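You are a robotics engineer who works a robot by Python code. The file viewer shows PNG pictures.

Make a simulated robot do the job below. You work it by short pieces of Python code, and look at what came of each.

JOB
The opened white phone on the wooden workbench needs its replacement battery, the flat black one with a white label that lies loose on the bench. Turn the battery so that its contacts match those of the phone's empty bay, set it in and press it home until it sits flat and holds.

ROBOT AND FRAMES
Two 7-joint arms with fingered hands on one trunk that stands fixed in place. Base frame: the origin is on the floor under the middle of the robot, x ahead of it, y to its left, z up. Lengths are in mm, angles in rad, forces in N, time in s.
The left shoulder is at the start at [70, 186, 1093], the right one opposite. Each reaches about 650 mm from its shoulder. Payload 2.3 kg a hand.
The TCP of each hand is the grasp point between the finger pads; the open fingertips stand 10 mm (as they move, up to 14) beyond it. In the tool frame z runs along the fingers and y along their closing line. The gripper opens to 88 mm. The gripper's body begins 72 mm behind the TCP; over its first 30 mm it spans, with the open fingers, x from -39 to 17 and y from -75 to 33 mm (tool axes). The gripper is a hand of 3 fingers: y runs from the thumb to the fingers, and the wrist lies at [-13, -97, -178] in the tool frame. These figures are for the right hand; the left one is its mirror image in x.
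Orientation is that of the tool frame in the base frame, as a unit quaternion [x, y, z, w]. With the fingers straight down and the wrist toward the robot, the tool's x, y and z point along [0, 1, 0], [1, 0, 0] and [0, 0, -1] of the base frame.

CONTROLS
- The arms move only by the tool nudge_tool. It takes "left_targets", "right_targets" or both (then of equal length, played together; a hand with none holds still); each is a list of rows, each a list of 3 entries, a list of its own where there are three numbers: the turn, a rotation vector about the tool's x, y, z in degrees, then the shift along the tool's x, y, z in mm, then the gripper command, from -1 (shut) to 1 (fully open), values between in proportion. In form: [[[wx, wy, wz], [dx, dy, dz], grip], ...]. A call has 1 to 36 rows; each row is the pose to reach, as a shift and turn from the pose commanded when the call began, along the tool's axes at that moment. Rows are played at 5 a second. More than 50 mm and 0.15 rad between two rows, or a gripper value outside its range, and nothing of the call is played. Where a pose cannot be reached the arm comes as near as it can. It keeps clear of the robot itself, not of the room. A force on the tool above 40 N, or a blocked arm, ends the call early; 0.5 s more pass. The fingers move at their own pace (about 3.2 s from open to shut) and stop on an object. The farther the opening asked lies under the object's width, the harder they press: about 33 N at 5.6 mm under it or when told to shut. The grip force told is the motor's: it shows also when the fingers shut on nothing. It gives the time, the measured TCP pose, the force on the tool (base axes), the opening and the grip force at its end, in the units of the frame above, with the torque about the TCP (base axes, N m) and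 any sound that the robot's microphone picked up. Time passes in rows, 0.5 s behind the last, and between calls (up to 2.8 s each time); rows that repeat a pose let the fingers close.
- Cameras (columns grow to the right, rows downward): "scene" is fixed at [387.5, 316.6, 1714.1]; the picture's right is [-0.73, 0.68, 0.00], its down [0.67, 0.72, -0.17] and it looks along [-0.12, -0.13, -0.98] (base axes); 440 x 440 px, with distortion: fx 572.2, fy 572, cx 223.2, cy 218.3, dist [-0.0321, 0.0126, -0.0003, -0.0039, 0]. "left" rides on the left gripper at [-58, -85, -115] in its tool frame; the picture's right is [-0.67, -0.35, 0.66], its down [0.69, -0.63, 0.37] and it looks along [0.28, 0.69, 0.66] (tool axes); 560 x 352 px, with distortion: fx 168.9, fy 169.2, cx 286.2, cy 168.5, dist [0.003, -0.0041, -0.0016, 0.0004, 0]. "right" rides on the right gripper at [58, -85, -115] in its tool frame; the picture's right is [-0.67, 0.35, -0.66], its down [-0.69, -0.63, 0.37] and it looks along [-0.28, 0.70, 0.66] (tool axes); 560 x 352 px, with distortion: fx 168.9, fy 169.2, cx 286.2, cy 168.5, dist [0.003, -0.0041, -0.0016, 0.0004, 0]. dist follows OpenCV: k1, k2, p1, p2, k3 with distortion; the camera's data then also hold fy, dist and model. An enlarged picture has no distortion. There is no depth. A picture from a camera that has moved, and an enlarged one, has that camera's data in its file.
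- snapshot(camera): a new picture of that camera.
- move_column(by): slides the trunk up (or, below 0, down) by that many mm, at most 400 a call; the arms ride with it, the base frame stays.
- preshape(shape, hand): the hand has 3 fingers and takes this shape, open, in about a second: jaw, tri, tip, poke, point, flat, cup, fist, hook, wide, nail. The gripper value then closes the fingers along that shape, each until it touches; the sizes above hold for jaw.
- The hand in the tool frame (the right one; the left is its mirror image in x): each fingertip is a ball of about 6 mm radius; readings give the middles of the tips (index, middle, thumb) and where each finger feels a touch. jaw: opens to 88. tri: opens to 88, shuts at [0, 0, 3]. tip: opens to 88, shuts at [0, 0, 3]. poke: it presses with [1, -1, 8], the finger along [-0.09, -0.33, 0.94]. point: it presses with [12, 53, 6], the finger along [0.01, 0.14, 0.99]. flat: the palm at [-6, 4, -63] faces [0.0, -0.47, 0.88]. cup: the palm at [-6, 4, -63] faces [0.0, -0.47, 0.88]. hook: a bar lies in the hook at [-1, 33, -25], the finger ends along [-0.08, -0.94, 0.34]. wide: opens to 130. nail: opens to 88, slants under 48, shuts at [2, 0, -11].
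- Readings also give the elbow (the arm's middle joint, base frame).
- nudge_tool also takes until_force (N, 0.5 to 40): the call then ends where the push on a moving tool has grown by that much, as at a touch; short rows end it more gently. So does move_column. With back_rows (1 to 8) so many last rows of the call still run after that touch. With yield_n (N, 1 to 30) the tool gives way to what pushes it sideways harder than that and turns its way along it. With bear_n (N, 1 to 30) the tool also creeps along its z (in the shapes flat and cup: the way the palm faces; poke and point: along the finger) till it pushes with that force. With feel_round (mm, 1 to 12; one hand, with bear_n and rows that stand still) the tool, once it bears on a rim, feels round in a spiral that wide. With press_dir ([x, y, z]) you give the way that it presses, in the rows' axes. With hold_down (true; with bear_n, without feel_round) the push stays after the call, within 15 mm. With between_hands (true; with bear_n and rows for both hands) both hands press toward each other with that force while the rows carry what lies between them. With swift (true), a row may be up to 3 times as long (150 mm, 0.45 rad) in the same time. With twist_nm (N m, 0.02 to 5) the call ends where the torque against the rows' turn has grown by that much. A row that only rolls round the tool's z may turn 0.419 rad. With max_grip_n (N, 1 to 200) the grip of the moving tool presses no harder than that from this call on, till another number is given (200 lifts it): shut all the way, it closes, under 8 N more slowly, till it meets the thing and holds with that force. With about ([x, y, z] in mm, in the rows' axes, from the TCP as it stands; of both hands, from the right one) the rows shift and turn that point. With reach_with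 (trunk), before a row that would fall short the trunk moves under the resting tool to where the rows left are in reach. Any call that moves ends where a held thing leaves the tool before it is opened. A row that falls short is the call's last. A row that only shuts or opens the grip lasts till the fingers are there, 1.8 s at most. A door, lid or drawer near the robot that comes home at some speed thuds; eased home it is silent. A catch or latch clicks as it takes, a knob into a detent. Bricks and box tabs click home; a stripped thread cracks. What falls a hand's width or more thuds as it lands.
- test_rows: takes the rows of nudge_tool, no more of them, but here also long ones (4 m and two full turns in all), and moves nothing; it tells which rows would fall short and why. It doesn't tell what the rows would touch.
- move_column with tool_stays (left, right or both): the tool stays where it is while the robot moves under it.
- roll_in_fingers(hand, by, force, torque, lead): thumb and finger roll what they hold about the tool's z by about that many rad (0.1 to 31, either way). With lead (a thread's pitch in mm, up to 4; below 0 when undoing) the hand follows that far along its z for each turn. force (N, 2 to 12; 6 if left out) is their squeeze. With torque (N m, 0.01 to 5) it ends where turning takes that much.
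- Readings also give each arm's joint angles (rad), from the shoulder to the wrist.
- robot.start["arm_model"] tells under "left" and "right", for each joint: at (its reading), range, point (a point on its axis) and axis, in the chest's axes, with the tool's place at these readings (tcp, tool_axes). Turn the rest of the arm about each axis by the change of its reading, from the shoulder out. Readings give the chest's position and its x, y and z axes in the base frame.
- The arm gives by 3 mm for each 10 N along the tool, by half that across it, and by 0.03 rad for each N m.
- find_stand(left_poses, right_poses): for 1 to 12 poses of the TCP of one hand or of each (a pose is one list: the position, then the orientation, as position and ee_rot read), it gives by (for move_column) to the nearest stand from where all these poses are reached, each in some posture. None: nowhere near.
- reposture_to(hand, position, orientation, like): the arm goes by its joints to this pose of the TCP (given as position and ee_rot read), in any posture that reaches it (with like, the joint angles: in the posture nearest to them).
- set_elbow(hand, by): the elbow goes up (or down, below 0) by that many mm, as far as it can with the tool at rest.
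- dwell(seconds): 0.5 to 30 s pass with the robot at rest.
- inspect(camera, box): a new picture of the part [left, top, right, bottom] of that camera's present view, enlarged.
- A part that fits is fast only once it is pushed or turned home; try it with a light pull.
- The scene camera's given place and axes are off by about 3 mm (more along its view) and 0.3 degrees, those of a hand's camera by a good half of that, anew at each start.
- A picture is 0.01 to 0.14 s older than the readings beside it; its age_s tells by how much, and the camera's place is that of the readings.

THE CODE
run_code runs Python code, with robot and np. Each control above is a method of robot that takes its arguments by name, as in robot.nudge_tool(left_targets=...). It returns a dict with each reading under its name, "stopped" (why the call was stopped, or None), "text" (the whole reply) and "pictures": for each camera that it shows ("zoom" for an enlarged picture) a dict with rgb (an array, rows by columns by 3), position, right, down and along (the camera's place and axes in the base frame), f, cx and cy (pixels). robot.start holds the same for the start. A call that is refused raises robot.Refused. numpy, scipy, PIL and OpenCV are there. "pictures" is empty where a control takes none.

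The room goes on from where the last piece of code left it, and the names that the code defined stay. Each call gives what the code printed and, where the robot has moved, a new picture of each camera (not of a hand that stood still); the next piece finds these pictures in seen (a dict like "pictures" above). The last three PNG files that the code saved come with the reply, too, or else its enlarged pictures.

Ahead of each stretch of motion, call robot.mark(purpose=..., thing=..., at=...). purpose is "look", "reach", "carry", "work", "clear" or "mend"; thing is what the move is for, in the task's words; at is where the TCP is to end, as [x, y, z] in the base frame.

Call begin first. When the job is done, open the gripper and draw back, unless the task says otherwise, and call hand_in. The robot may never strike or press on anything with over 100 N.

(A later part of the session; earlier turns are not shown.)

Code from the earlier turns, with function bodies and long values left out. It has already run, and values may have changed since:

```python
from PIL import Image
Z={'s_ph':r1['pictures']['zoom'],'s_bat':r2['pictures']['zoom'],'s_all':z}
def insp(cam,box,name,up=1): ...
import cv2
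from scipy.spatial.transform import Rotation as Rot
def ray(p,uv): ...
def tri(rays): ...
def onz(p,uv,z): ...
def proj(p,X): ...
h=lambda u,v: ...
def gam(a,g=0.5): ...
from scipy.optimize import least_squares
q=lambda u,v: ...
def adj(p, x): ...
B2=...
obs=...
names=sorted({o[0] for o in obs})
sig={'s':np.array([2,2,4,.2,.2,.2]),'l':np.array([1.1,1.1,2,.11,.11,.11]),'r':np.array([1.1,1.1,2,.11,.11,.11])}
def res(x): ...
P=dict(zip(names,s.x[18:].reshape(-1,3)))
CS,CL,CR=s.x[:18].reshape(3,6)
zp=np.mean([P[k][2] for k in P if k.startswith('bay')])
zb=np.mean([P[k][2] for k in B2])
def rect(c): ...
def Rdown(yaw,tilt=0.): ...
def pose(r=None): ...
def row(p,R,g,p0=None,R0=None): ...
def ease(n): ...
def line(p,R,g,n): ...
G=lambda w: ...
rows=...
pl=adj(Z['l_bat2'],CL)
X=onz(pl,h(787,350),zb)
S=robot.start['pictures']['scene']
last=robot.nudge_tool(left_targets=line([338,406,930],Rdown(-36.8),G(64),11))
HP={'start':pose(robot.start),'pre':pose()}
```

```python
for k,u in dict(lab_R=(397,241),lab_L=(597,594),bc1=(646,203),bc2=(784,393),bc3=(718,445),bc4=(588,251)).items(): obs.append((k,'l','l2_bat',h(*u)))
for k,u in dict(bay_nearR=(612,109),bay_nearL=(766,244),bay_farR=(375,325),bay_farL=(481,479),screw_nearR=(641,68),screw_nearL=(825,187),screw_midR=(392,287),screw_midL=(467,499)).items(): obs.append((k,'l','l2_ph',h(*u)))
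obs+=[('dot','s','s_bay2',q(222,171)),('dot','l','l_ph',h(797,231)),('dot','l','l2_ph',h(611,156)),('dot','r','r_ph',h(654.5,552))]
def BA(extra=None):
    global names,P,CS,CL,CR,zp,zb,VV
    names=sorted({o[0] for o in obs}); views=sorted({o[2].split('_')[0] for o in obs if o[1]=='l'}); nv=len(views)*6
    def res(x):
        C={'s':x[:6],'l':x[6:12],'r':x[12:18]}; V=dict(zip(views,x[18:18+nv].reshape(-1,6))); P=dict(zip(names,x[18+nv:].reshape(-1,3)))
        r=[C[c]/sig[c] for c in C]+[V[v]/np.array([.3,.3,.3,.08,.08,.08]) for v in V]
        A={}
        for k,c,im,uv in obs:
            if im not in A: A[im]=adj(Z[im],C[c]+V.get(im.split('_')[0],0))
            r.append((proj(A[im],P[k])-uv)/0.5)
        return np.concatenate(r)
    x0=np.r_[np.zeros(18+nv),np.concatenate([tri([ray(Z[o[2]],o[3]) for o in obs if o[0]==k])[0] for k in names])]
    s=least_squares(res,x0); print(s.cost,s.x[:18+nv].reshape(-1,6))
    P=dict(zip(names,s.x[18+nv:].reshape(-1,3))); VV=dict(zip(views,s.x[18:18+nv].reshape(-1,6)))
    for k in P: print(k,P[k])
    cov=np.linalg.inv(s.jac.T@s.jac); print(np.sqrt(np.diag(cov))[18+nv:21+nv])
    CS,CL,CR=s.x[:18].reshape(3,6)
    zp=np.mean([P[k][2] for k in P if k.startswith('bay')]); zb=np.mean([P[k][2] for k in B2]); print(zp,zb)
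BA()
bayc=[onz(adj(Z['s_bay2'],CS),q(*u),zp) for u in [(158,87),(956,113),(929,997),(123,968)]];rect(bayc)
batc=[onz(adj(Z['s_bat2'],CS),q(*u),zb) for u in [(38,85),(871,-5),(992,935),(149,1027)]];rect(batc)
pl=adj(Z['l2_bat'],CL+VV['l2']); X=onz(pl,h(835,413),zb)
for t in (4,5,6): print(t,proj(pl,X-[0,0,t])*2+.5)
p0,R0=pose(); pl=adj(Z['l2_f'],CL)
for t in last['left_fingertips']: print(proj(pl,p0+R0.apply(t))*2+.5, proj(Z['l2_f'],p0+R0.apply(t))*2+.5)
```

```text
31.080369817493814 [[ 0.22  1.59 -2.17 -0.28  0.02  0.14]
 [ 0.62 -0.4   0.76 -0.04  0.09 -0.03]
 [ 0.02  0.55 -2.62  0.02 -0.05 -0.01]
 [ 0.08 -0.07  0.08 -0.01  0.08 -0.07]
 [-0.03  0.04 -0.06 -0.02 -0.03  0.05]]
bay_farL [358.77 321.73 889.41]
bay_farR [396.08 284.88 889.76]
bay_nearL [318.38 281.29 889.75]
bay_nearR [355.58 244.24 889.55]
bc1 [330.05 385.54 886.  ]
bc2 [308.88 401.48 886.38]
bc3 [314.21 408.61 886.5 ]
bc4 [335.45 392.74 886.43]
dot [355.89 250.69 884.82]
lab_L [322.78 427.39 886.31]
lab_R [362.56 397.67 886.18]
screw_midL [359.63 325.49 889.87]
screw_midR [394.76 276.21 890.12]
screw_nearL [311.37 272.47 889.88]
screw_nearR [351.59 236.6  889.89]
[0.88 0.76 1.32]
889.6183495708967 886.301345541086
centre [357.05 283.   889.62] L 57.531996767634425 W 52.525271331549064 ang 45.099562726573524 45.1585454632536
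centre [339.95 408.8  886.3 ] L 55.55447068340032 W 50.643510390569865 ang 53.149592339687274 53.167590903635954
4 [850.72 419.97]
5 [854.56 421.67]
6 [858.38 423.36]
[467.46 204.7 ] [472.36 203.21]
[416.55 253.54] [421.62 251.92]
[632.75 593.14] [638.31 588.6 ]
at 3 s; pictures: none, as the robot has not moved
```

```python
def show(r):
    print('stopped:',r['stopped'])
    print('\n'.join(l for l in r['text'].split('\n') if not l.startswith(('right','chest','trunk'))))
Rg=Rdown(-36.85)
p0,R0=pose(); tgt=np.array([335.75,403.2])
rows=[]
for zz,s_ in [(926,.2),(921,.45),(916,.7),(911,.9),(906,1),(901,1),(897.5,1),(895,1),(893.5,1)]+[(v,1) for v in np.arange(892.7,886.5,-0.8)]:
    rows.append(row(np.r_[p0[:2]+(tgt-p0[:2])*s_,zz],Rg,G(64)))
robot.mark(purpose='reach',thing='replacement battery',at=[335.8,403.2,890.5])
last=robot.nudge_tool(left_targets=rows,until_force=2.0); show(last)
insp('left',[230,135,390,235],'l3_bat',2);
```

```text
stopped: stopped in row 16 (left hand): the force on the tool changed by as much as was asked; the commanded pose now lies on the row's line, as far along as the tool got
clock: 6.9
left_position: [335.0, 402.1, 890.3]
left_ee_rot: [0.895, 0.445, -0.001, 0.0]
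left_contact_force: [0.9, 1.3, 2.2]
left_ft_torque: [-0.04, -0.04, 0.02]
left_gripper_width: 63.6
left_grip_force: 0.0
left_shape: jaw
left_fingertips: [[-4.5, 38.1, 2.9], [9.7, 38.2, 2.4], [0.6, -37.8, 2.8]]
left_touch: [-, [8.1, 37.4, 10.3], -]
left_joint angles: [2.208, 0.45, -0.965, 1.585, -1.817, 1.272, 0.689]
left_elbow: [235.5, 302.8, 1201.2]
left joints allow a turn about the tool's z of: [4.538, -4.538]
stopped in row 16 (left hand): the force on the tool changed by as much as was asked; the commanded pose now lies on the row's line, as far along as the tool got
l3_bat (350, 560, 3) {'position': array([ 232.1,  407.1, 1004.3]), 'right': array([-0.68, -0.32, -0.66]), 'down': array([-0.09,  0.93, -0.37]), 'along': array([ 0.73, -0.19, -0.66]), 'f': 591.0, 'cx': 196.7, 'cy': 117.0, 'age_s': 0.117}
at 7 s; pictures: scene, left, l3_bat.png
```

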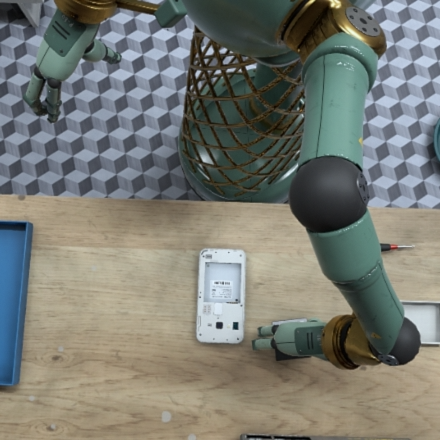

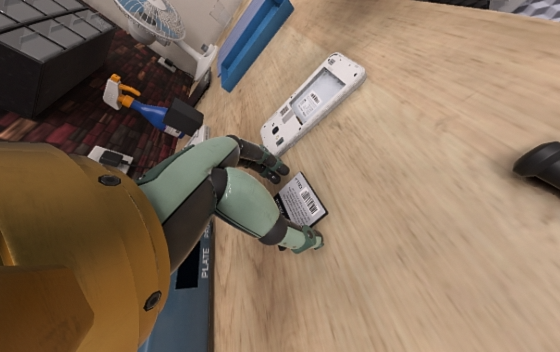

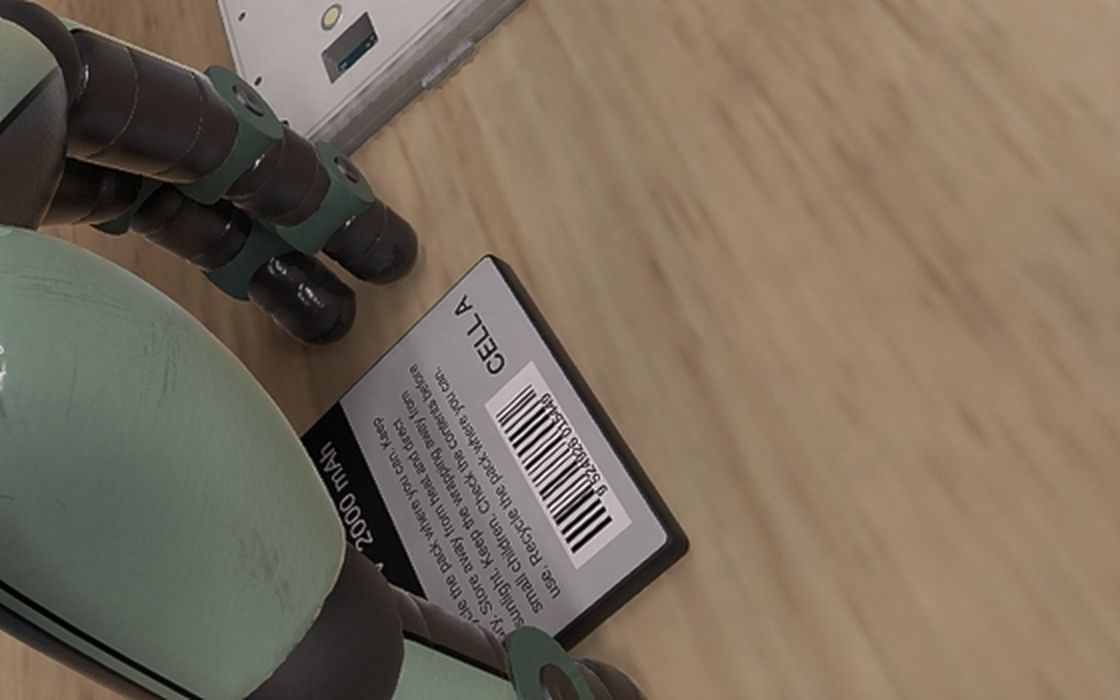

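```python
HP['grasp']=pose()
for k,u in dict(lab_R=(340,403),bc1=(531,361),bc2=(633,523),bc3=(577,570),bc4=(485,404)).items(): obs.append((k,'l','l3_bat',h(*u)))
BA()
p0,R0=pose()
p=insp('left',[250,150,330,200],'l3_f')
pl=adj(p,CL)
im=cv2.resize(gam(p['rgb'],.6),None,fx=2,fy=2,interpolation=cv2.INTER_CUBIC)
for t in last['left_fingertips']:
    X=p0+R0.apply(t); u=proj(pl,X)*2+.5; r_=6*2*pl['f']/((X-pl['position'])@pl['along'])
    cv2.circle(im,tuple(int(round(a)) for a in u),int(r_),(255,0,0),1)
u=proj(pl,p0+R0.apply([8.1,37.4,10.3]))*2+.5; cv2.circle(im,tuple(int(round(a)) for a in u),3,(0,255,0),1)
Image.fromarray(im).save('l3_f.png')
for k in B2: print(k,R0.inv().apply(P[k]-p0))
p=insp('left',[270,210,350,260],'l3_t')
pl=adj(p,CL)
im=cv2.resize(gam(p['rgb'],.6),None,fx=2,fy=2,interpolation=cv2.INTER_CUBIC)
for t in last['left_fingertips']:
    X=p0+R0.apply(t); u=proj(pl,X)*2+.5; r_=6*2*pl['f']/((X-pl['position'])@pl['along'])
    cv2.circle(im,tuple(int(round(a)) for a in u),int(r_),(255,0,0),1)
Image.fromarray(im).save('l3_t.png')
```

```text
42.4423398661123 [[ 0.22  1.65 -4.07 -0.3   0.02  0.13]
 [ 0.44 -0.01  0.87 -0.08  0.1  -0.01]
 [ 0.1   0.89 -2.44 -0.   -0.05 -0.02]
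 [ 0.08 -0.07  0.06 -0.02  0.09 -0.09]
 [ 0.31  0.42  0.02 -0.11  0.04  0.03]
 [-0.36 -0.35 -0.07  0.09 -0.07  0.05]]
bay_farL [359.12 322.3  887.73]
bay_farR [396.6  285.31 888.01]
bay_nearL [318.56 281.67 888.14]
bay_nearR [355.93 244.49 887.86]
bc1 [330.27 386.4  884.41]
bc2 [309.   402.39 884.65]
bc3 [314.35 409.54 884.76]
bc4 [335.68 393.6  884.67]
dot [356.23 250.96 883.1 ]
lab_L [322.96 428.43 884.58]
lab_R [362.93 398.61 884.31]
screw_midL [359.98 326.07 888.19]
screw_midR [395.27 276.6  888.37]
screw_nearL [311.51 272.82 888.28]
screw_nearR [351.92 236.82 888.2 ]
[0.85 0.73 1.24]
887.9322632315292 884.5631977397361
l3_f (350, 560, 3) {'position': array([ 232.1,  407.1, 1004.3]), 'right': array([-0.68, -0.32, -0.66]), 'down': array([-0.09,  0.93, -0.37]), 'along': array([ 0.73, -0.19, -0.66]), 'f': 1180.7, 'cx': 253.4, 'cy': 129.6, 'age_s': 0.117}
lab_R [14.09 24.38  5.94]
lab_L [ 13.74 -25.49   5.72]
bc1 [-15.36   5.71   5.91]
bc2 [-15.45 -20.89   5.7 ]
bc3 [ -6.52 -20.95   5.57]
bc4 [-6.35  5.68  5.64]
l3_t (350, 560, 3) {'position': array([ 232.1,  407.1, 1004.3]), 'right': array([-0.68, -0.32, -0.66]), 'down': array([-0.09,  0.93, -0.37]), 'along': array([ 0.73, -0.19, -0.66]), 'f': 1179.0, 'cx': 114.0, 'cy': -289.4, 'age_s': 0.117}
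at 7 s; pictures: l3_f.png, l3_t.png
```

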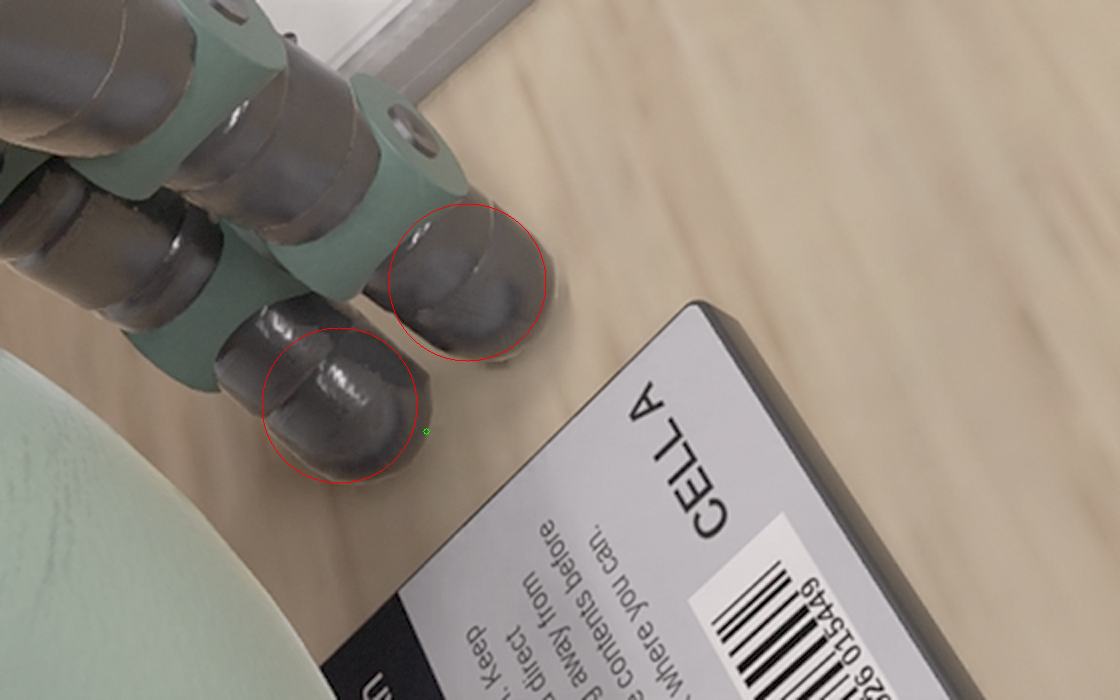

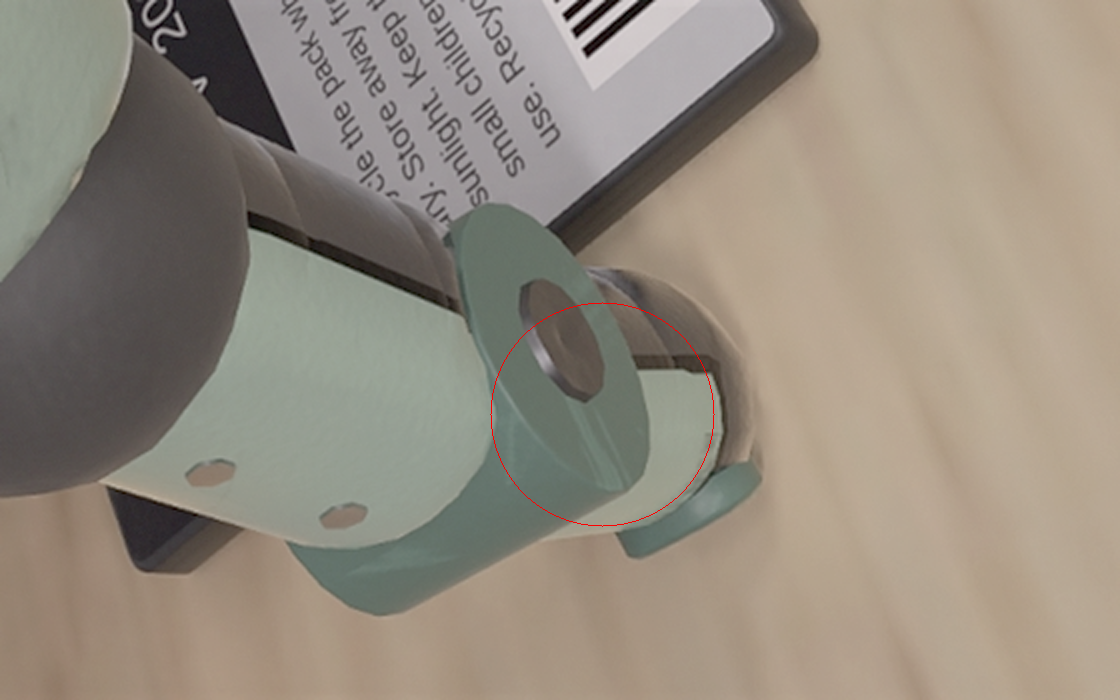

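```python
robot.mark(purpose='reach',thing='replacement battery',at=[335,402.1,890.3])
last=robot.nudge_tool(left_targets=[[[0,0,0],[0,0,0],-1]],max_grip_n=8); show(last)
insp('left',[230,135,390,235],'l4_bat',2);
```

```text
stopped: None
clock: 8.4
left_position: [334.4, 401.1, 891.2]
left_ee_rot: [0.895, 0.445, -0.002, 0.0]
left_contact_force: [-0.9, -0.1, 2.1]
left_mean force: [0.3, -0.19, 1.56]
left_ft_torque: [0.0, 0.02, 0.0]
left_gripper_width: 46.7
left_grip_force: 5.2
left_shape: jaw
left_fingertips: [[-4.7, 27.6, 3.5], [9.1, 28.4, 3.7], [0.0, -31.0, 3.0]]
left_touch: [[-5.2, 24.5, 6.4], [9.5, 23.8, 5.1], [0.0, -27.6, 5.9]]
left_joint angles: [2.208, 0.45, -0.967, 1.583, -1.817, 1.272, 0.693]
left_elbow: [235.5, 302.8, 1201.2]
left joints allow a turn about the tool's z of: [4.538, -4.538]
l4_bat (350, 560, 3) {'position': array([ 231.7,  407.1, 1005.4]), 'right': array([-0.68, -0.33, -0.65]), 'down': array([-0.09,  0.93, -0.37]), 'along': array([ 0.72, -0.19, -0.66]), 'f': 591.0, 'cx': 196.7, 'cy': 117.0, 'age_s': 0.106}
at 8 s; pictures: scene, left, l4_bat.png
```

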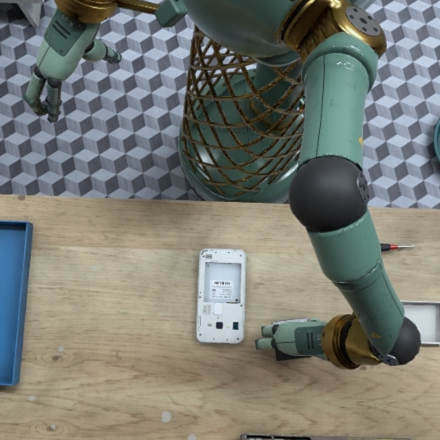

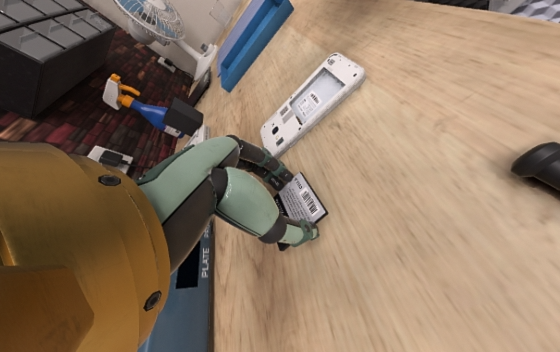

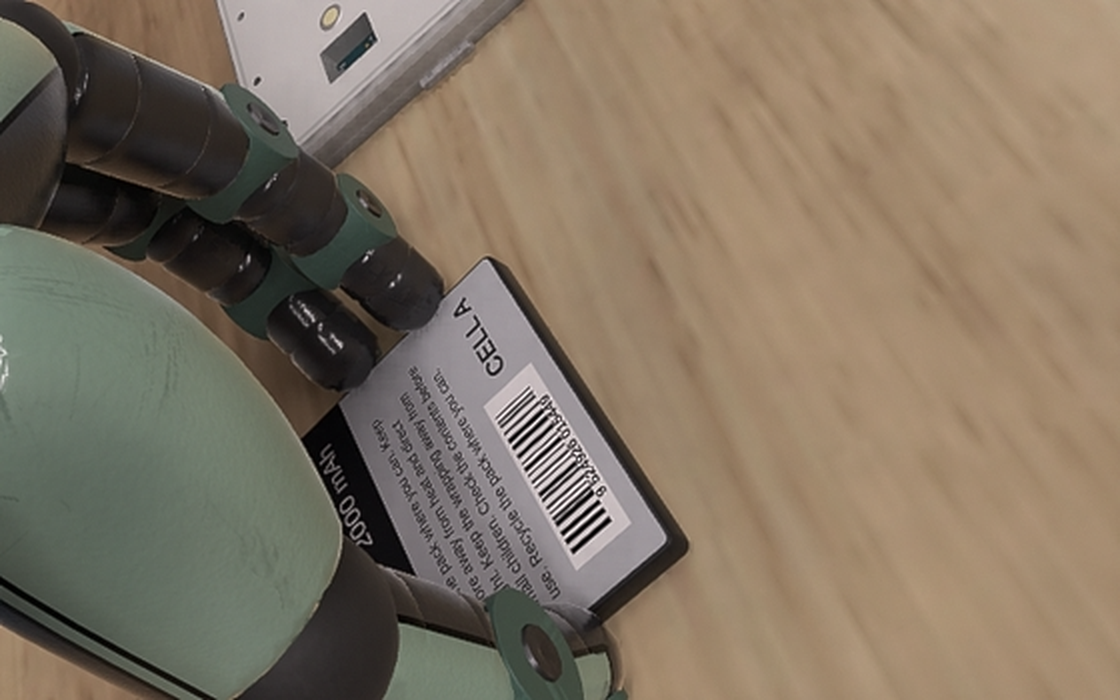

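```python
robot.mark(purpose='carry',thing='replacement battery',at=[334.4,401.1,911])
last=robot.nudge_tool(left_targets=[[[0,0,0],[0,0,-d],-1] for d in (1.5,4.5,10,16,20)]); show(last)
insp('left',[230,135,390,235],'l5_bat',2);
```

```text
stopped: stopped in row 5 (left hand): the held thing left the tool; the commanded pose is now the measured one
clock: 9.5
left_position: [335.0, 401.5, 906.7]
left_ee_rot: [0.895, 0.445, -0.001, 0.0]
left_contact_force: [1.3, -0.3, -0.1]
left_ft_torque: [0.02, 0.05, 0.01]
left_gripper_width: 26.7
left_grip_force: 0.1
left_shape: jaw
left_fingertips: [[-5.6, 18.4, 2.5], [8.7, 20.4, 3.9], [-0.1, -19.4, 4.0]]
left_joint angles: [2.246, 0.421, -1.005, 1.592, -1.84, 1.304, 0.723]
left_elbow: [236.0, 300.1, 1207.3]
left joints allow a turn about the tool's z of: [4.538, -4.363]
stopped in row 5 (left hand): the held thing left the tool; the commanded pose is now the measured one
l5_bat (350, 560, 3) {'position': array([ 233.2,  407.5, 1022.3]), 'right': array([-0.69, -0.32, -0.65]), 'down': array([-0.09,  0.93, -0.37]), 'along': array([ 0.72, -0.19, -0.66]), 'f': 591.0, 'cx': 196.7, 'cy': 117.0, 'age_s': 0.121}
at 10 s; pictures: scene, left, l5_bat.png
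```

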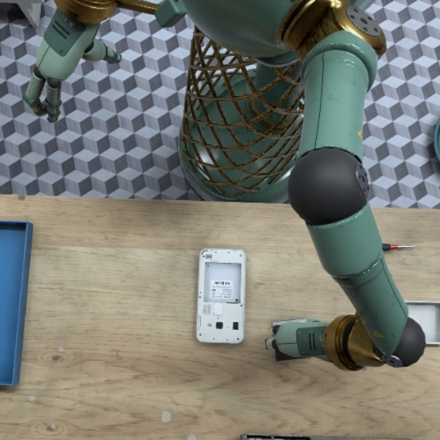

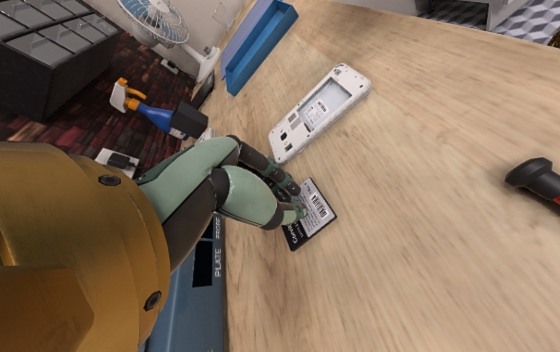

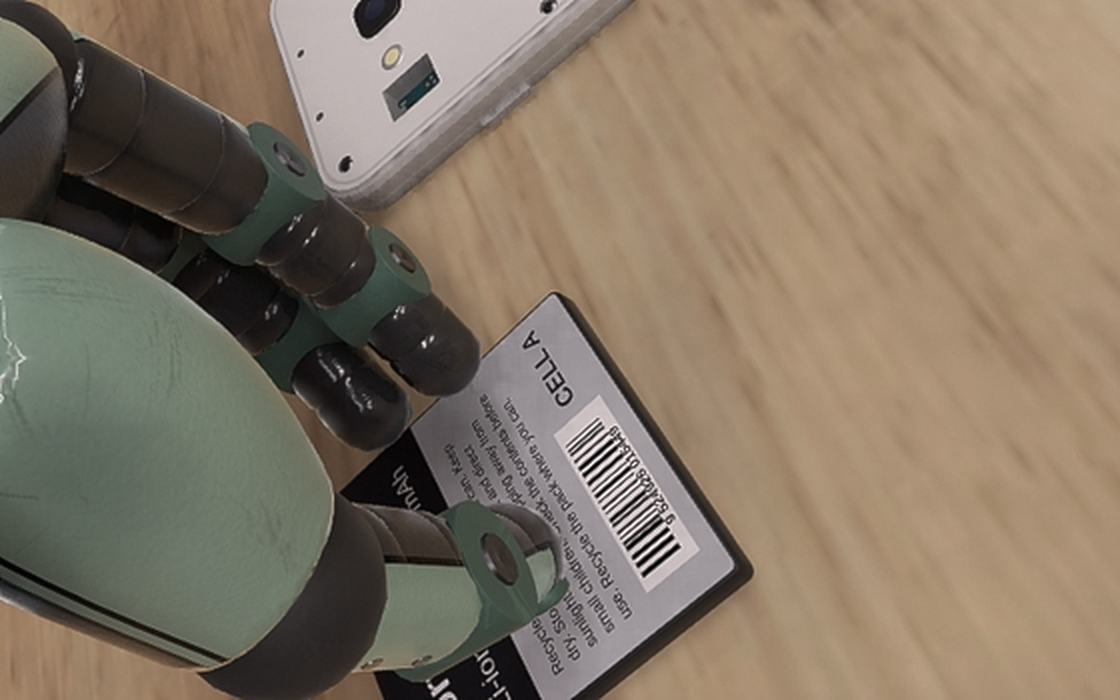

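```python
# battery-frame model of label features (x along to contacts, y to robot-right side, z down; origin = top centre)
batc=np.array([onz(adj(Z['s_bat2'],CS),q(*u),zb) for u in [(38,85),(871,-5),(992,935),(149,1027)]]);rect(batc)
Rb=Rdown(53.16-90); cb=batc.mean(0)
BM={k:Rb.inv().apply(onz(adj(Z['s_bat2'],CS),B2[k][0],zb)-cb) for k in B2}; print(BM)
def fitbat(name,pts,flat=None,conv=h):
    pl=adj(Z[name],CL); p0,R0=pose()
    def mk(x): return (np.r_[x[:2],flat],Rdown(x[5]-90)) if flat else (x[:3],Rdown(x[5]-90)*Rot.from_rotvec(np.radians([x[3],x[4],0])))
    def f(x):
        c,R=mk(x); return np.concatenate([proj(pl,c+R.apply(BM[k]))-conv(*u) for k,u in pts.items()])
    s=least_squares(f,np.r_[p0-[0,0,6],0,0,50]); c,R=mk(s.x)
    print('battery',c,'roll,pitch,yaw',s.x[3:],'rms',np.sqrt(np.mean(s.fun**2)),'in tool',R0.inv().apply(c-p0),np.degrees((R0.inv()*R).as_rotvec()))
    return c,R
c,R=fitbat('l5_bat',dict(lab_R=(410,427),bc1=(598,395),bc2=(698,548),bc3=(644,593),bc4=(554,434)),flat=zb)
robot.mark(purpose='mend',thing='replacement battery',at=[339.5,408.5,902])
last=robot.preshape(shape='nail',hand='left'); show(last)
last=robot.nudge_tool(left_targets=line([339.5,408.5,902],Rg,G(58),5)); show(last)
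insp('left',[210,140,370,265],'l6_f',2);
```

```text
centre [340.21 409.75 884.56] L 55.79814576066102 W 50.86446489132093 ang 53.15915960278415 53.17444056495586
{'lab_R': array([ 4.6 , 24.91,  0.  ]), 'lab_L': array([  4.61, -25.  ,   0.  ]), 'bc1': array([-24.64,   6.  ,   0.  ]), 'bc2': array([-24.58, -20.59,   0.  ]), 'bc3': array([-15.66, -20.59,   0.  ]), 'bc4': array([-15.61,   6.03,   0.  ])}
battery [341.52 409.88 884.56] roll,pitch,yaw [ 0.    0.   52.61] rms 0.5449785197938078 in tool [10.65  0.17 22.12] [-0.05  0.1   0.26]
stopped: None
clock: 11.2
left_position: [335.1, 402.0, 906.2]
left_ee_rot: [0.895, 0.445, -0.002, 0.0]
left_contact_force: [-0.7, -0.6, -0.2]
left_ft_torque: [0.03, 0.01, -0.01]
left_gripper_width: 79.3
left_grip_force: 0.0
left_shape: nail
left_fingertips: [[-1.1, 45.2, 2.8], [6.8, -5.1, -37.1], [-0.8, -48.5, 2.1]]
left_joint angles: [2.246, 0.421, -1.005, 1.59, -1.84, 1.304, 0.723]
left_elbow: [235.8, 295.8, 1207.9]
stopped: None
clock: 13.0
left_position: [339.4, 407.4, 903.0]
left_ee_rot: [0.895, 0.445, -0.002, 0.0]
left_contact_force: [-0.6, 0.1, -1.1]
left_ft_torque: [0.02, -0.01, 0.02]
left_gripper_width: 57.6
left_grip_force: 0.1
left_shape: nail
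left_fingertips: [[0.6, 35.0, -4.7], [6.9, -3.5, -39.0], [-0.7, -35.0, -6.3]]
left_joint angles: [2.218, 0.447, -0.993, 1.538, -1.838, 1.307, 0.744]
left_elbow: [234.2, 304.5, 1203.1]
left joints allow a turn about the tool's z of: [1.396, -4.363]
l6_f (350, 560, 3) {'position': array([ 235.2,  413.2, 1018.3]), 'right': array([-0.69, -0.33, -0.65]), 'down': array([-0.09,  0.93, -0.37]), 'along': array([ 0.72, -0.19, -0.66]), 'f': 472.7, 'cx': 269.4, 'cy': 79.4, 'age_s': 0.101}
at 13 s; pictures: scene, left, l6_f.png
```

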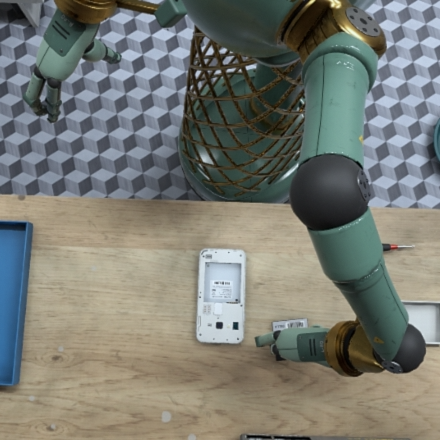

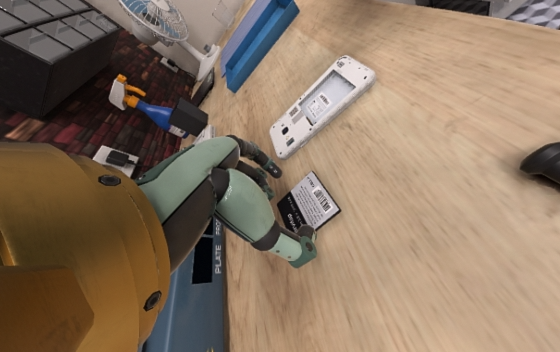

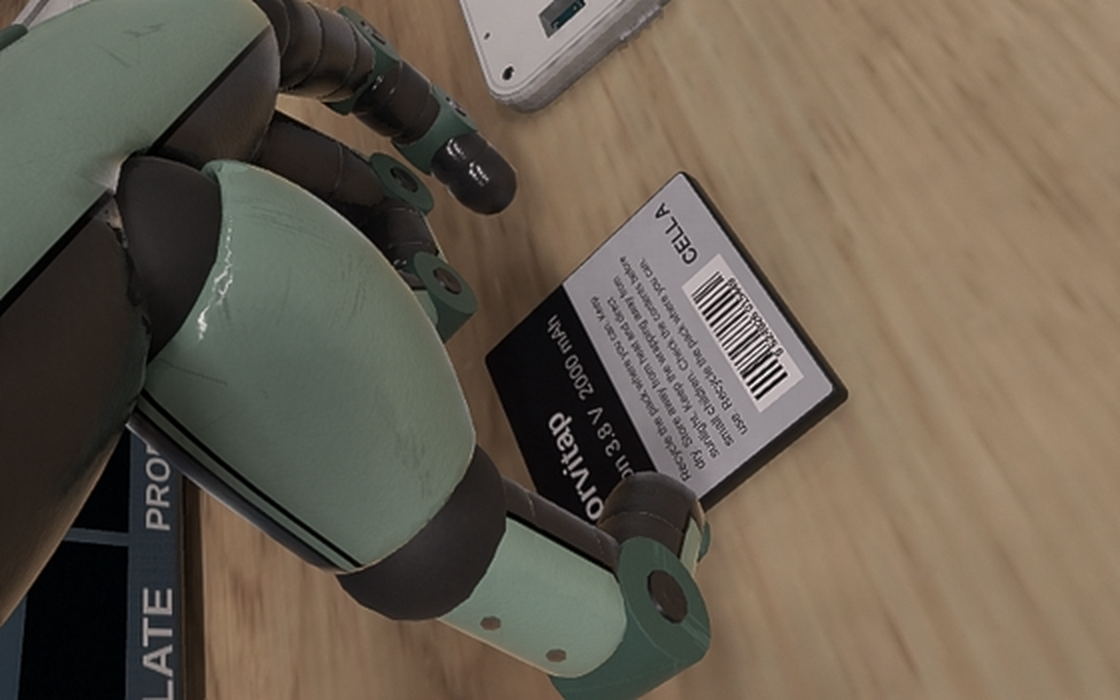

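```python
def tipzoom(box,name):
    p0,R0=pose(); p=insp('left',box,name); pl=adj(p,CL)
    im=cv2.resize(gam(p['rgb'],.6),None,fx=2,fy=2,interpolation=cv2.INTER_CUBIC)
    I=lambda u:tuple(int(round(a)) for a in u)
    for t in last['left_fingertips']:
        X=p0+R0.apply(t); u=proj(pl,X)*2+.5; r_=6*2*pl['f']/((X-pl['position'])@pl['along'])
        cv2.circle(im,I(u),int(r_),(255,0,0),1)
        for a,col in zip(np.eye(3),[(255,0,0),(0,255,0),(0,0,255)]): cv2.line(im,I(u),I(proj(pl,X+R0.apply(6*a))*2+.5),col,1)
    Image.fromarray(im).save(name+'.png')
tipzoom([250,150,306,185],'l6_i');tipzoom([270,215,358,270],'l6_t')
insp('scene',[248,312,304,368],'s6',2)
c,R=fitbat('l6_f',dict(lab_R=(563,282),bc1=(717,254),bc2=(800,375),bc3=(758,412),bc4=(682,285)),flat=zb)
```

```text
l6_i (350, 560, 3) {'position': array([ 235.2,  413.2, 1018.3]), 'right': array([-0.69, -0.33, -0.65]), 'down': array([-0.09,  0.93, -0.37]), 'along': array([ 0.72, -0.19, -0.66]), 'f': 1687.2, 'cx': 362.1, 'cy': 185.1, 'age_s': 0.101}
l6_t (350, 560, 3) {'position': array([ 235.2,  413.2, 1018.3]), 'right': array([-0.69, -0.33, -0.65]), 'down': array([-0.09,  0.93, -0.37]), 'along': array([ 0.72, -0.19, -0.66]), 'f': 1072.2, 'cx': 103.5, 'cy': -294.9, 'age_s': 0.101}
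s6 (440, 440, 3) {'position': array([ 387.5,  316.6, 1714.1]), 'right': array([-0.73,  0.68,  0.  ]), 'down': array([ 0.67,  0.72, -0.17]), 'along': array([-0.12, -0.13, -0.98]), 'f': 4455.6, 'cx': -193.9, 'cy': -730.9, 'age_s': 0.119}
battery [339.73 409.81 884.56] roll,pitch,yaw [ 0.    0.   52.41] rms 0.6748427913890676 in tool [ 2.18 -1.16 18.43] [-0.1   0.21  0.46]
at 13 s; pictures: l6_i.png, l6_t.png, s6.png
```

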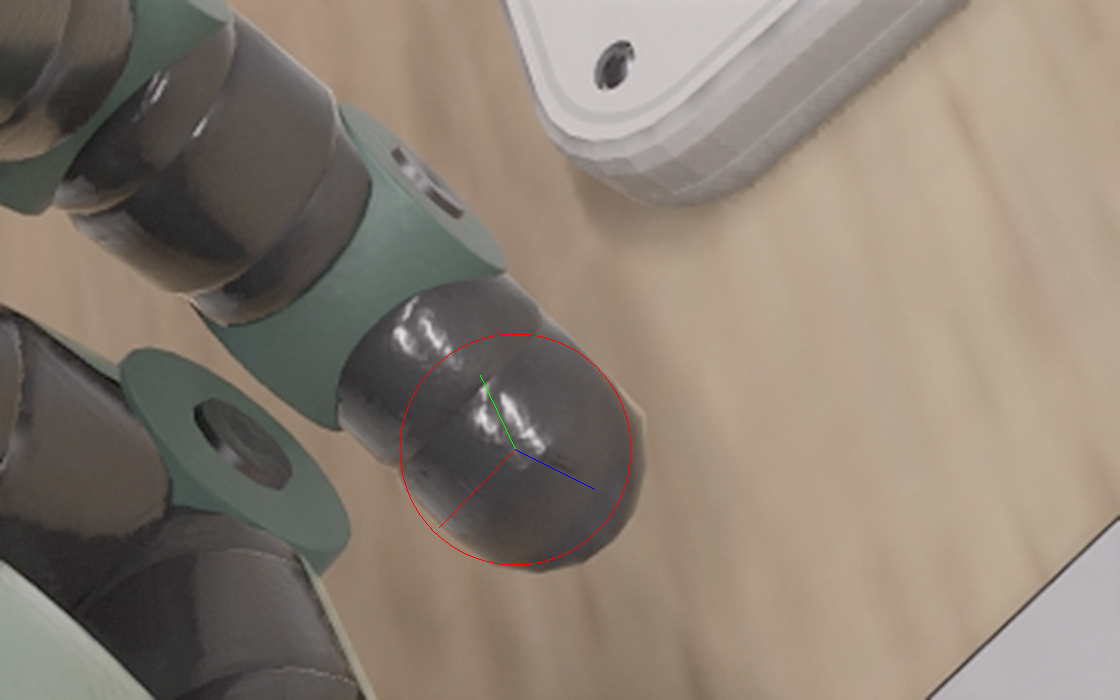

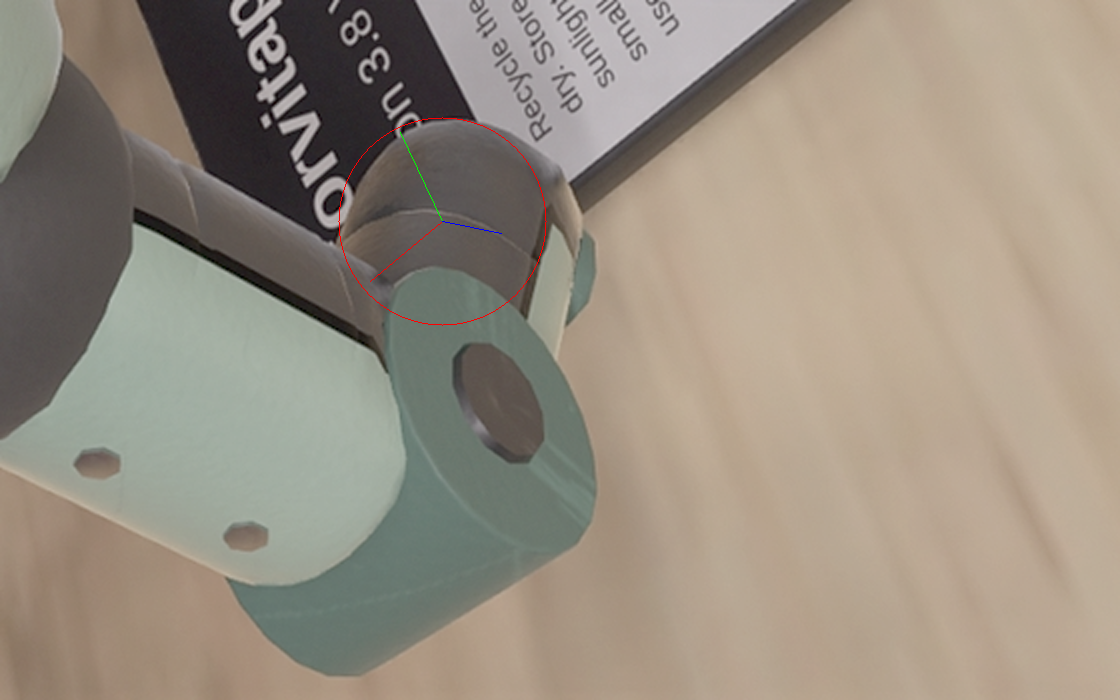

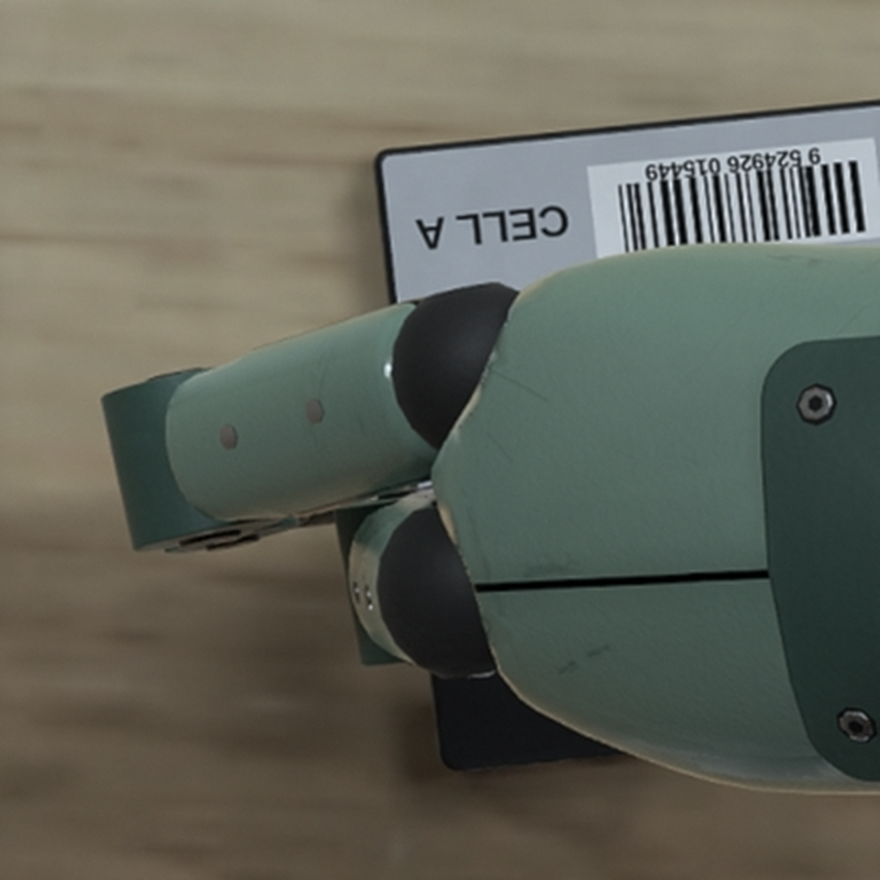

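```python
robot.mark(purpose='mend',thing='replacement battery',at=[340.2,409.7,882])
rows=[[[0,0,0.4*s_],[1.9*s_,-0.7*s_,d],G(58)] for d,s_ in [(4,.3),(9,.7),(13,1),(16,1),(17.5,1)]+[(v,1) for v in np.arange(18.3,25,0.8)]]
last=robot.nudge_tool(left_targets=rows,until_force=3.0); show(last)
tipzoom([230,140,390,265],'l7_f')
```

```text
stopped: stopped in row 11 (left hand): the force on the tool changed by as much as was asked; the commanded pose now lies on the row's line, as far along as the tool got
clock: 15.7
left_position: [339.7, 410.1, 882.0]
left_ee_rot: [0.895, 0.445, -0.002, 0.0]
left_contact_force: [-0.5, -0.3, 1.4]
left_ft_torque: [0.01, -0.01, 0.01]
left_gripper_width: 57.5
left_grip_force: 0.1
left_shape: nail
left_fingertips: [[0.6, 35.0, -4.7], [6.9, -3.5, -39.0], [-0.7, -35.0, -6.3]]
left_touch: [[-1.4, 34.7, 2.2], -, [4.3, -33.7, 2.4]]
left_joint angles: [2.161, 0.487, -0.946, 1.508, -1.812, 1.278, 0.714]
left_elbow: [238.9, 311.5, 1189.1]
left joints allow a turn about the tool's z of: [1.222, -4.189]
stopped in row 11 (left hand): the force on the tool changed by as much as was asked; the commanded pose now lies on the row's line, as far along as the tool got
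l7_f (350, 560, 3) {'position': array([237. , 416.5, 998.3]), 'right': array([-0.68, -0.32, -0.65]), 'down': array([-0.09,  0.93, -0.37]), 'along': array([ 0.72, -0.19, -0.66]), 'f': 472.7, 'cx': 213.4, 'cy': 79.4, 'age_s': 0.11}
at 16 s; pictures: scene, left, l7_f.png
```

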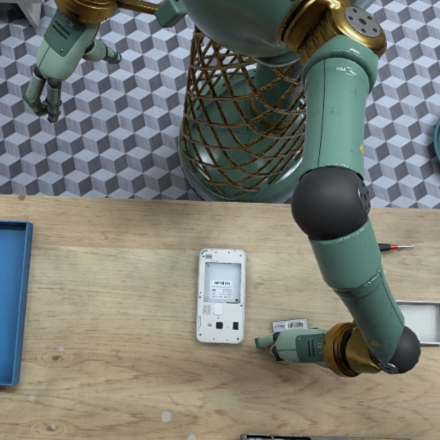

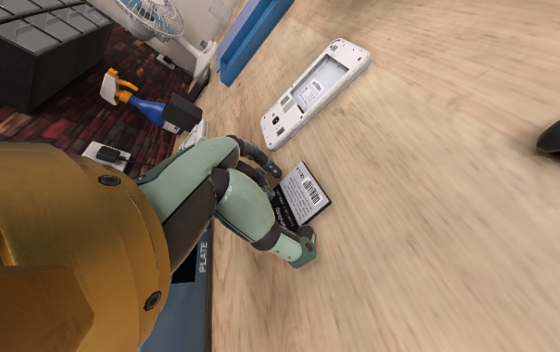

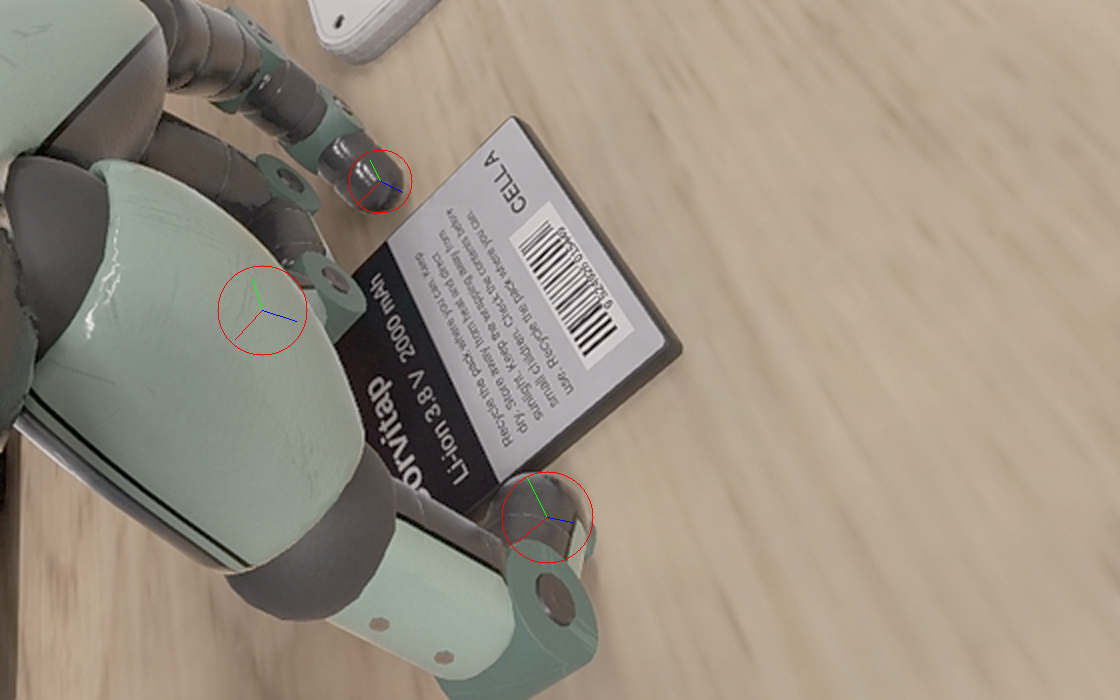

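```python
robot.mark(purpose='mend',thing='replacement battery',at=[339.7,410.1,880])
last=robot.nudge_tool(left_targets=[[[0,0,0],[0,0,0],-1]]*4,max_grip_n=5,bear_n=4); show(last)
tipzoom([230,140,390,265],'l8_f');tipzoom([250,155,306,190],'l8_i');tipzoom([270,205,358,260],'l8_t')
```

```text
stopped: None
clock: 19.2
left_position: [339.9, 411.0, 879.5]
left_ee_rot: [0.895, 0.445, -0.002, 0.0]
left_contact_force: [0.4, 0.0, 1.1]
left_mean force: [0.0, 0.19, 1.82]
left_ft_torque: [0.01, -0.02, 0.05]
left_gripper_width: 0.0
left_grip_force: 4.8
left_shape: nail
left_fingertips: [[-4.7, 1.9, -11.6], [6.4, -3.1, -43.8], [-1.7, -6.0, -11.7]]
left_joint angles: [2.152, 0.492, -0.939, 1.506, -1.806, 1.274, 0.709]
left_elbow: [239.9, 309.0, 1189.5]
left joints allow a turn about the tool's z of: [1.222, -4.189]
l8_f (350, 560, 3) {'position': array([237.3, 414.9, 995. ]), 'right': array([-0.68, -0.32, -0.65]), 'down': array([-0.09,  0.93, -0.37]), 'along': array([ 0.72, -0.19, -0.66]), 'f': 472.7, 'cx': 213.4, 'cy': 79.4, 'age_s': 0.122}
l8_i (350, 560, 3) {'position': array([237.3, 414.9, 995. ]), 'right': array([-0.68, -0.32, -0.65]), 'down': array([-0.09,  0.93, -0.37]), 'along': array([ 0.72, -0.19, -0.66]), 'f': 1687.2, 'cx': 362.1, 'cy': 135.1, 'age_s': 0.122}
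l8_t (350, 560, 3) {'position': array([237.3, 414.9, 995. ]), 'right': array([-0.68, -0.32, -0.65]), 'down': array([-0.09,  0.93, -0.37]), 'along': array([ 0.72, -0.19, -0.66]), 'f': 1072.2, 'cx': 103.5, 'cy': -231.5, 'age_s': 0.122}
at 19 s; pictures: scene, left, l8_f.png, l8_i.png, l8_t.png
```

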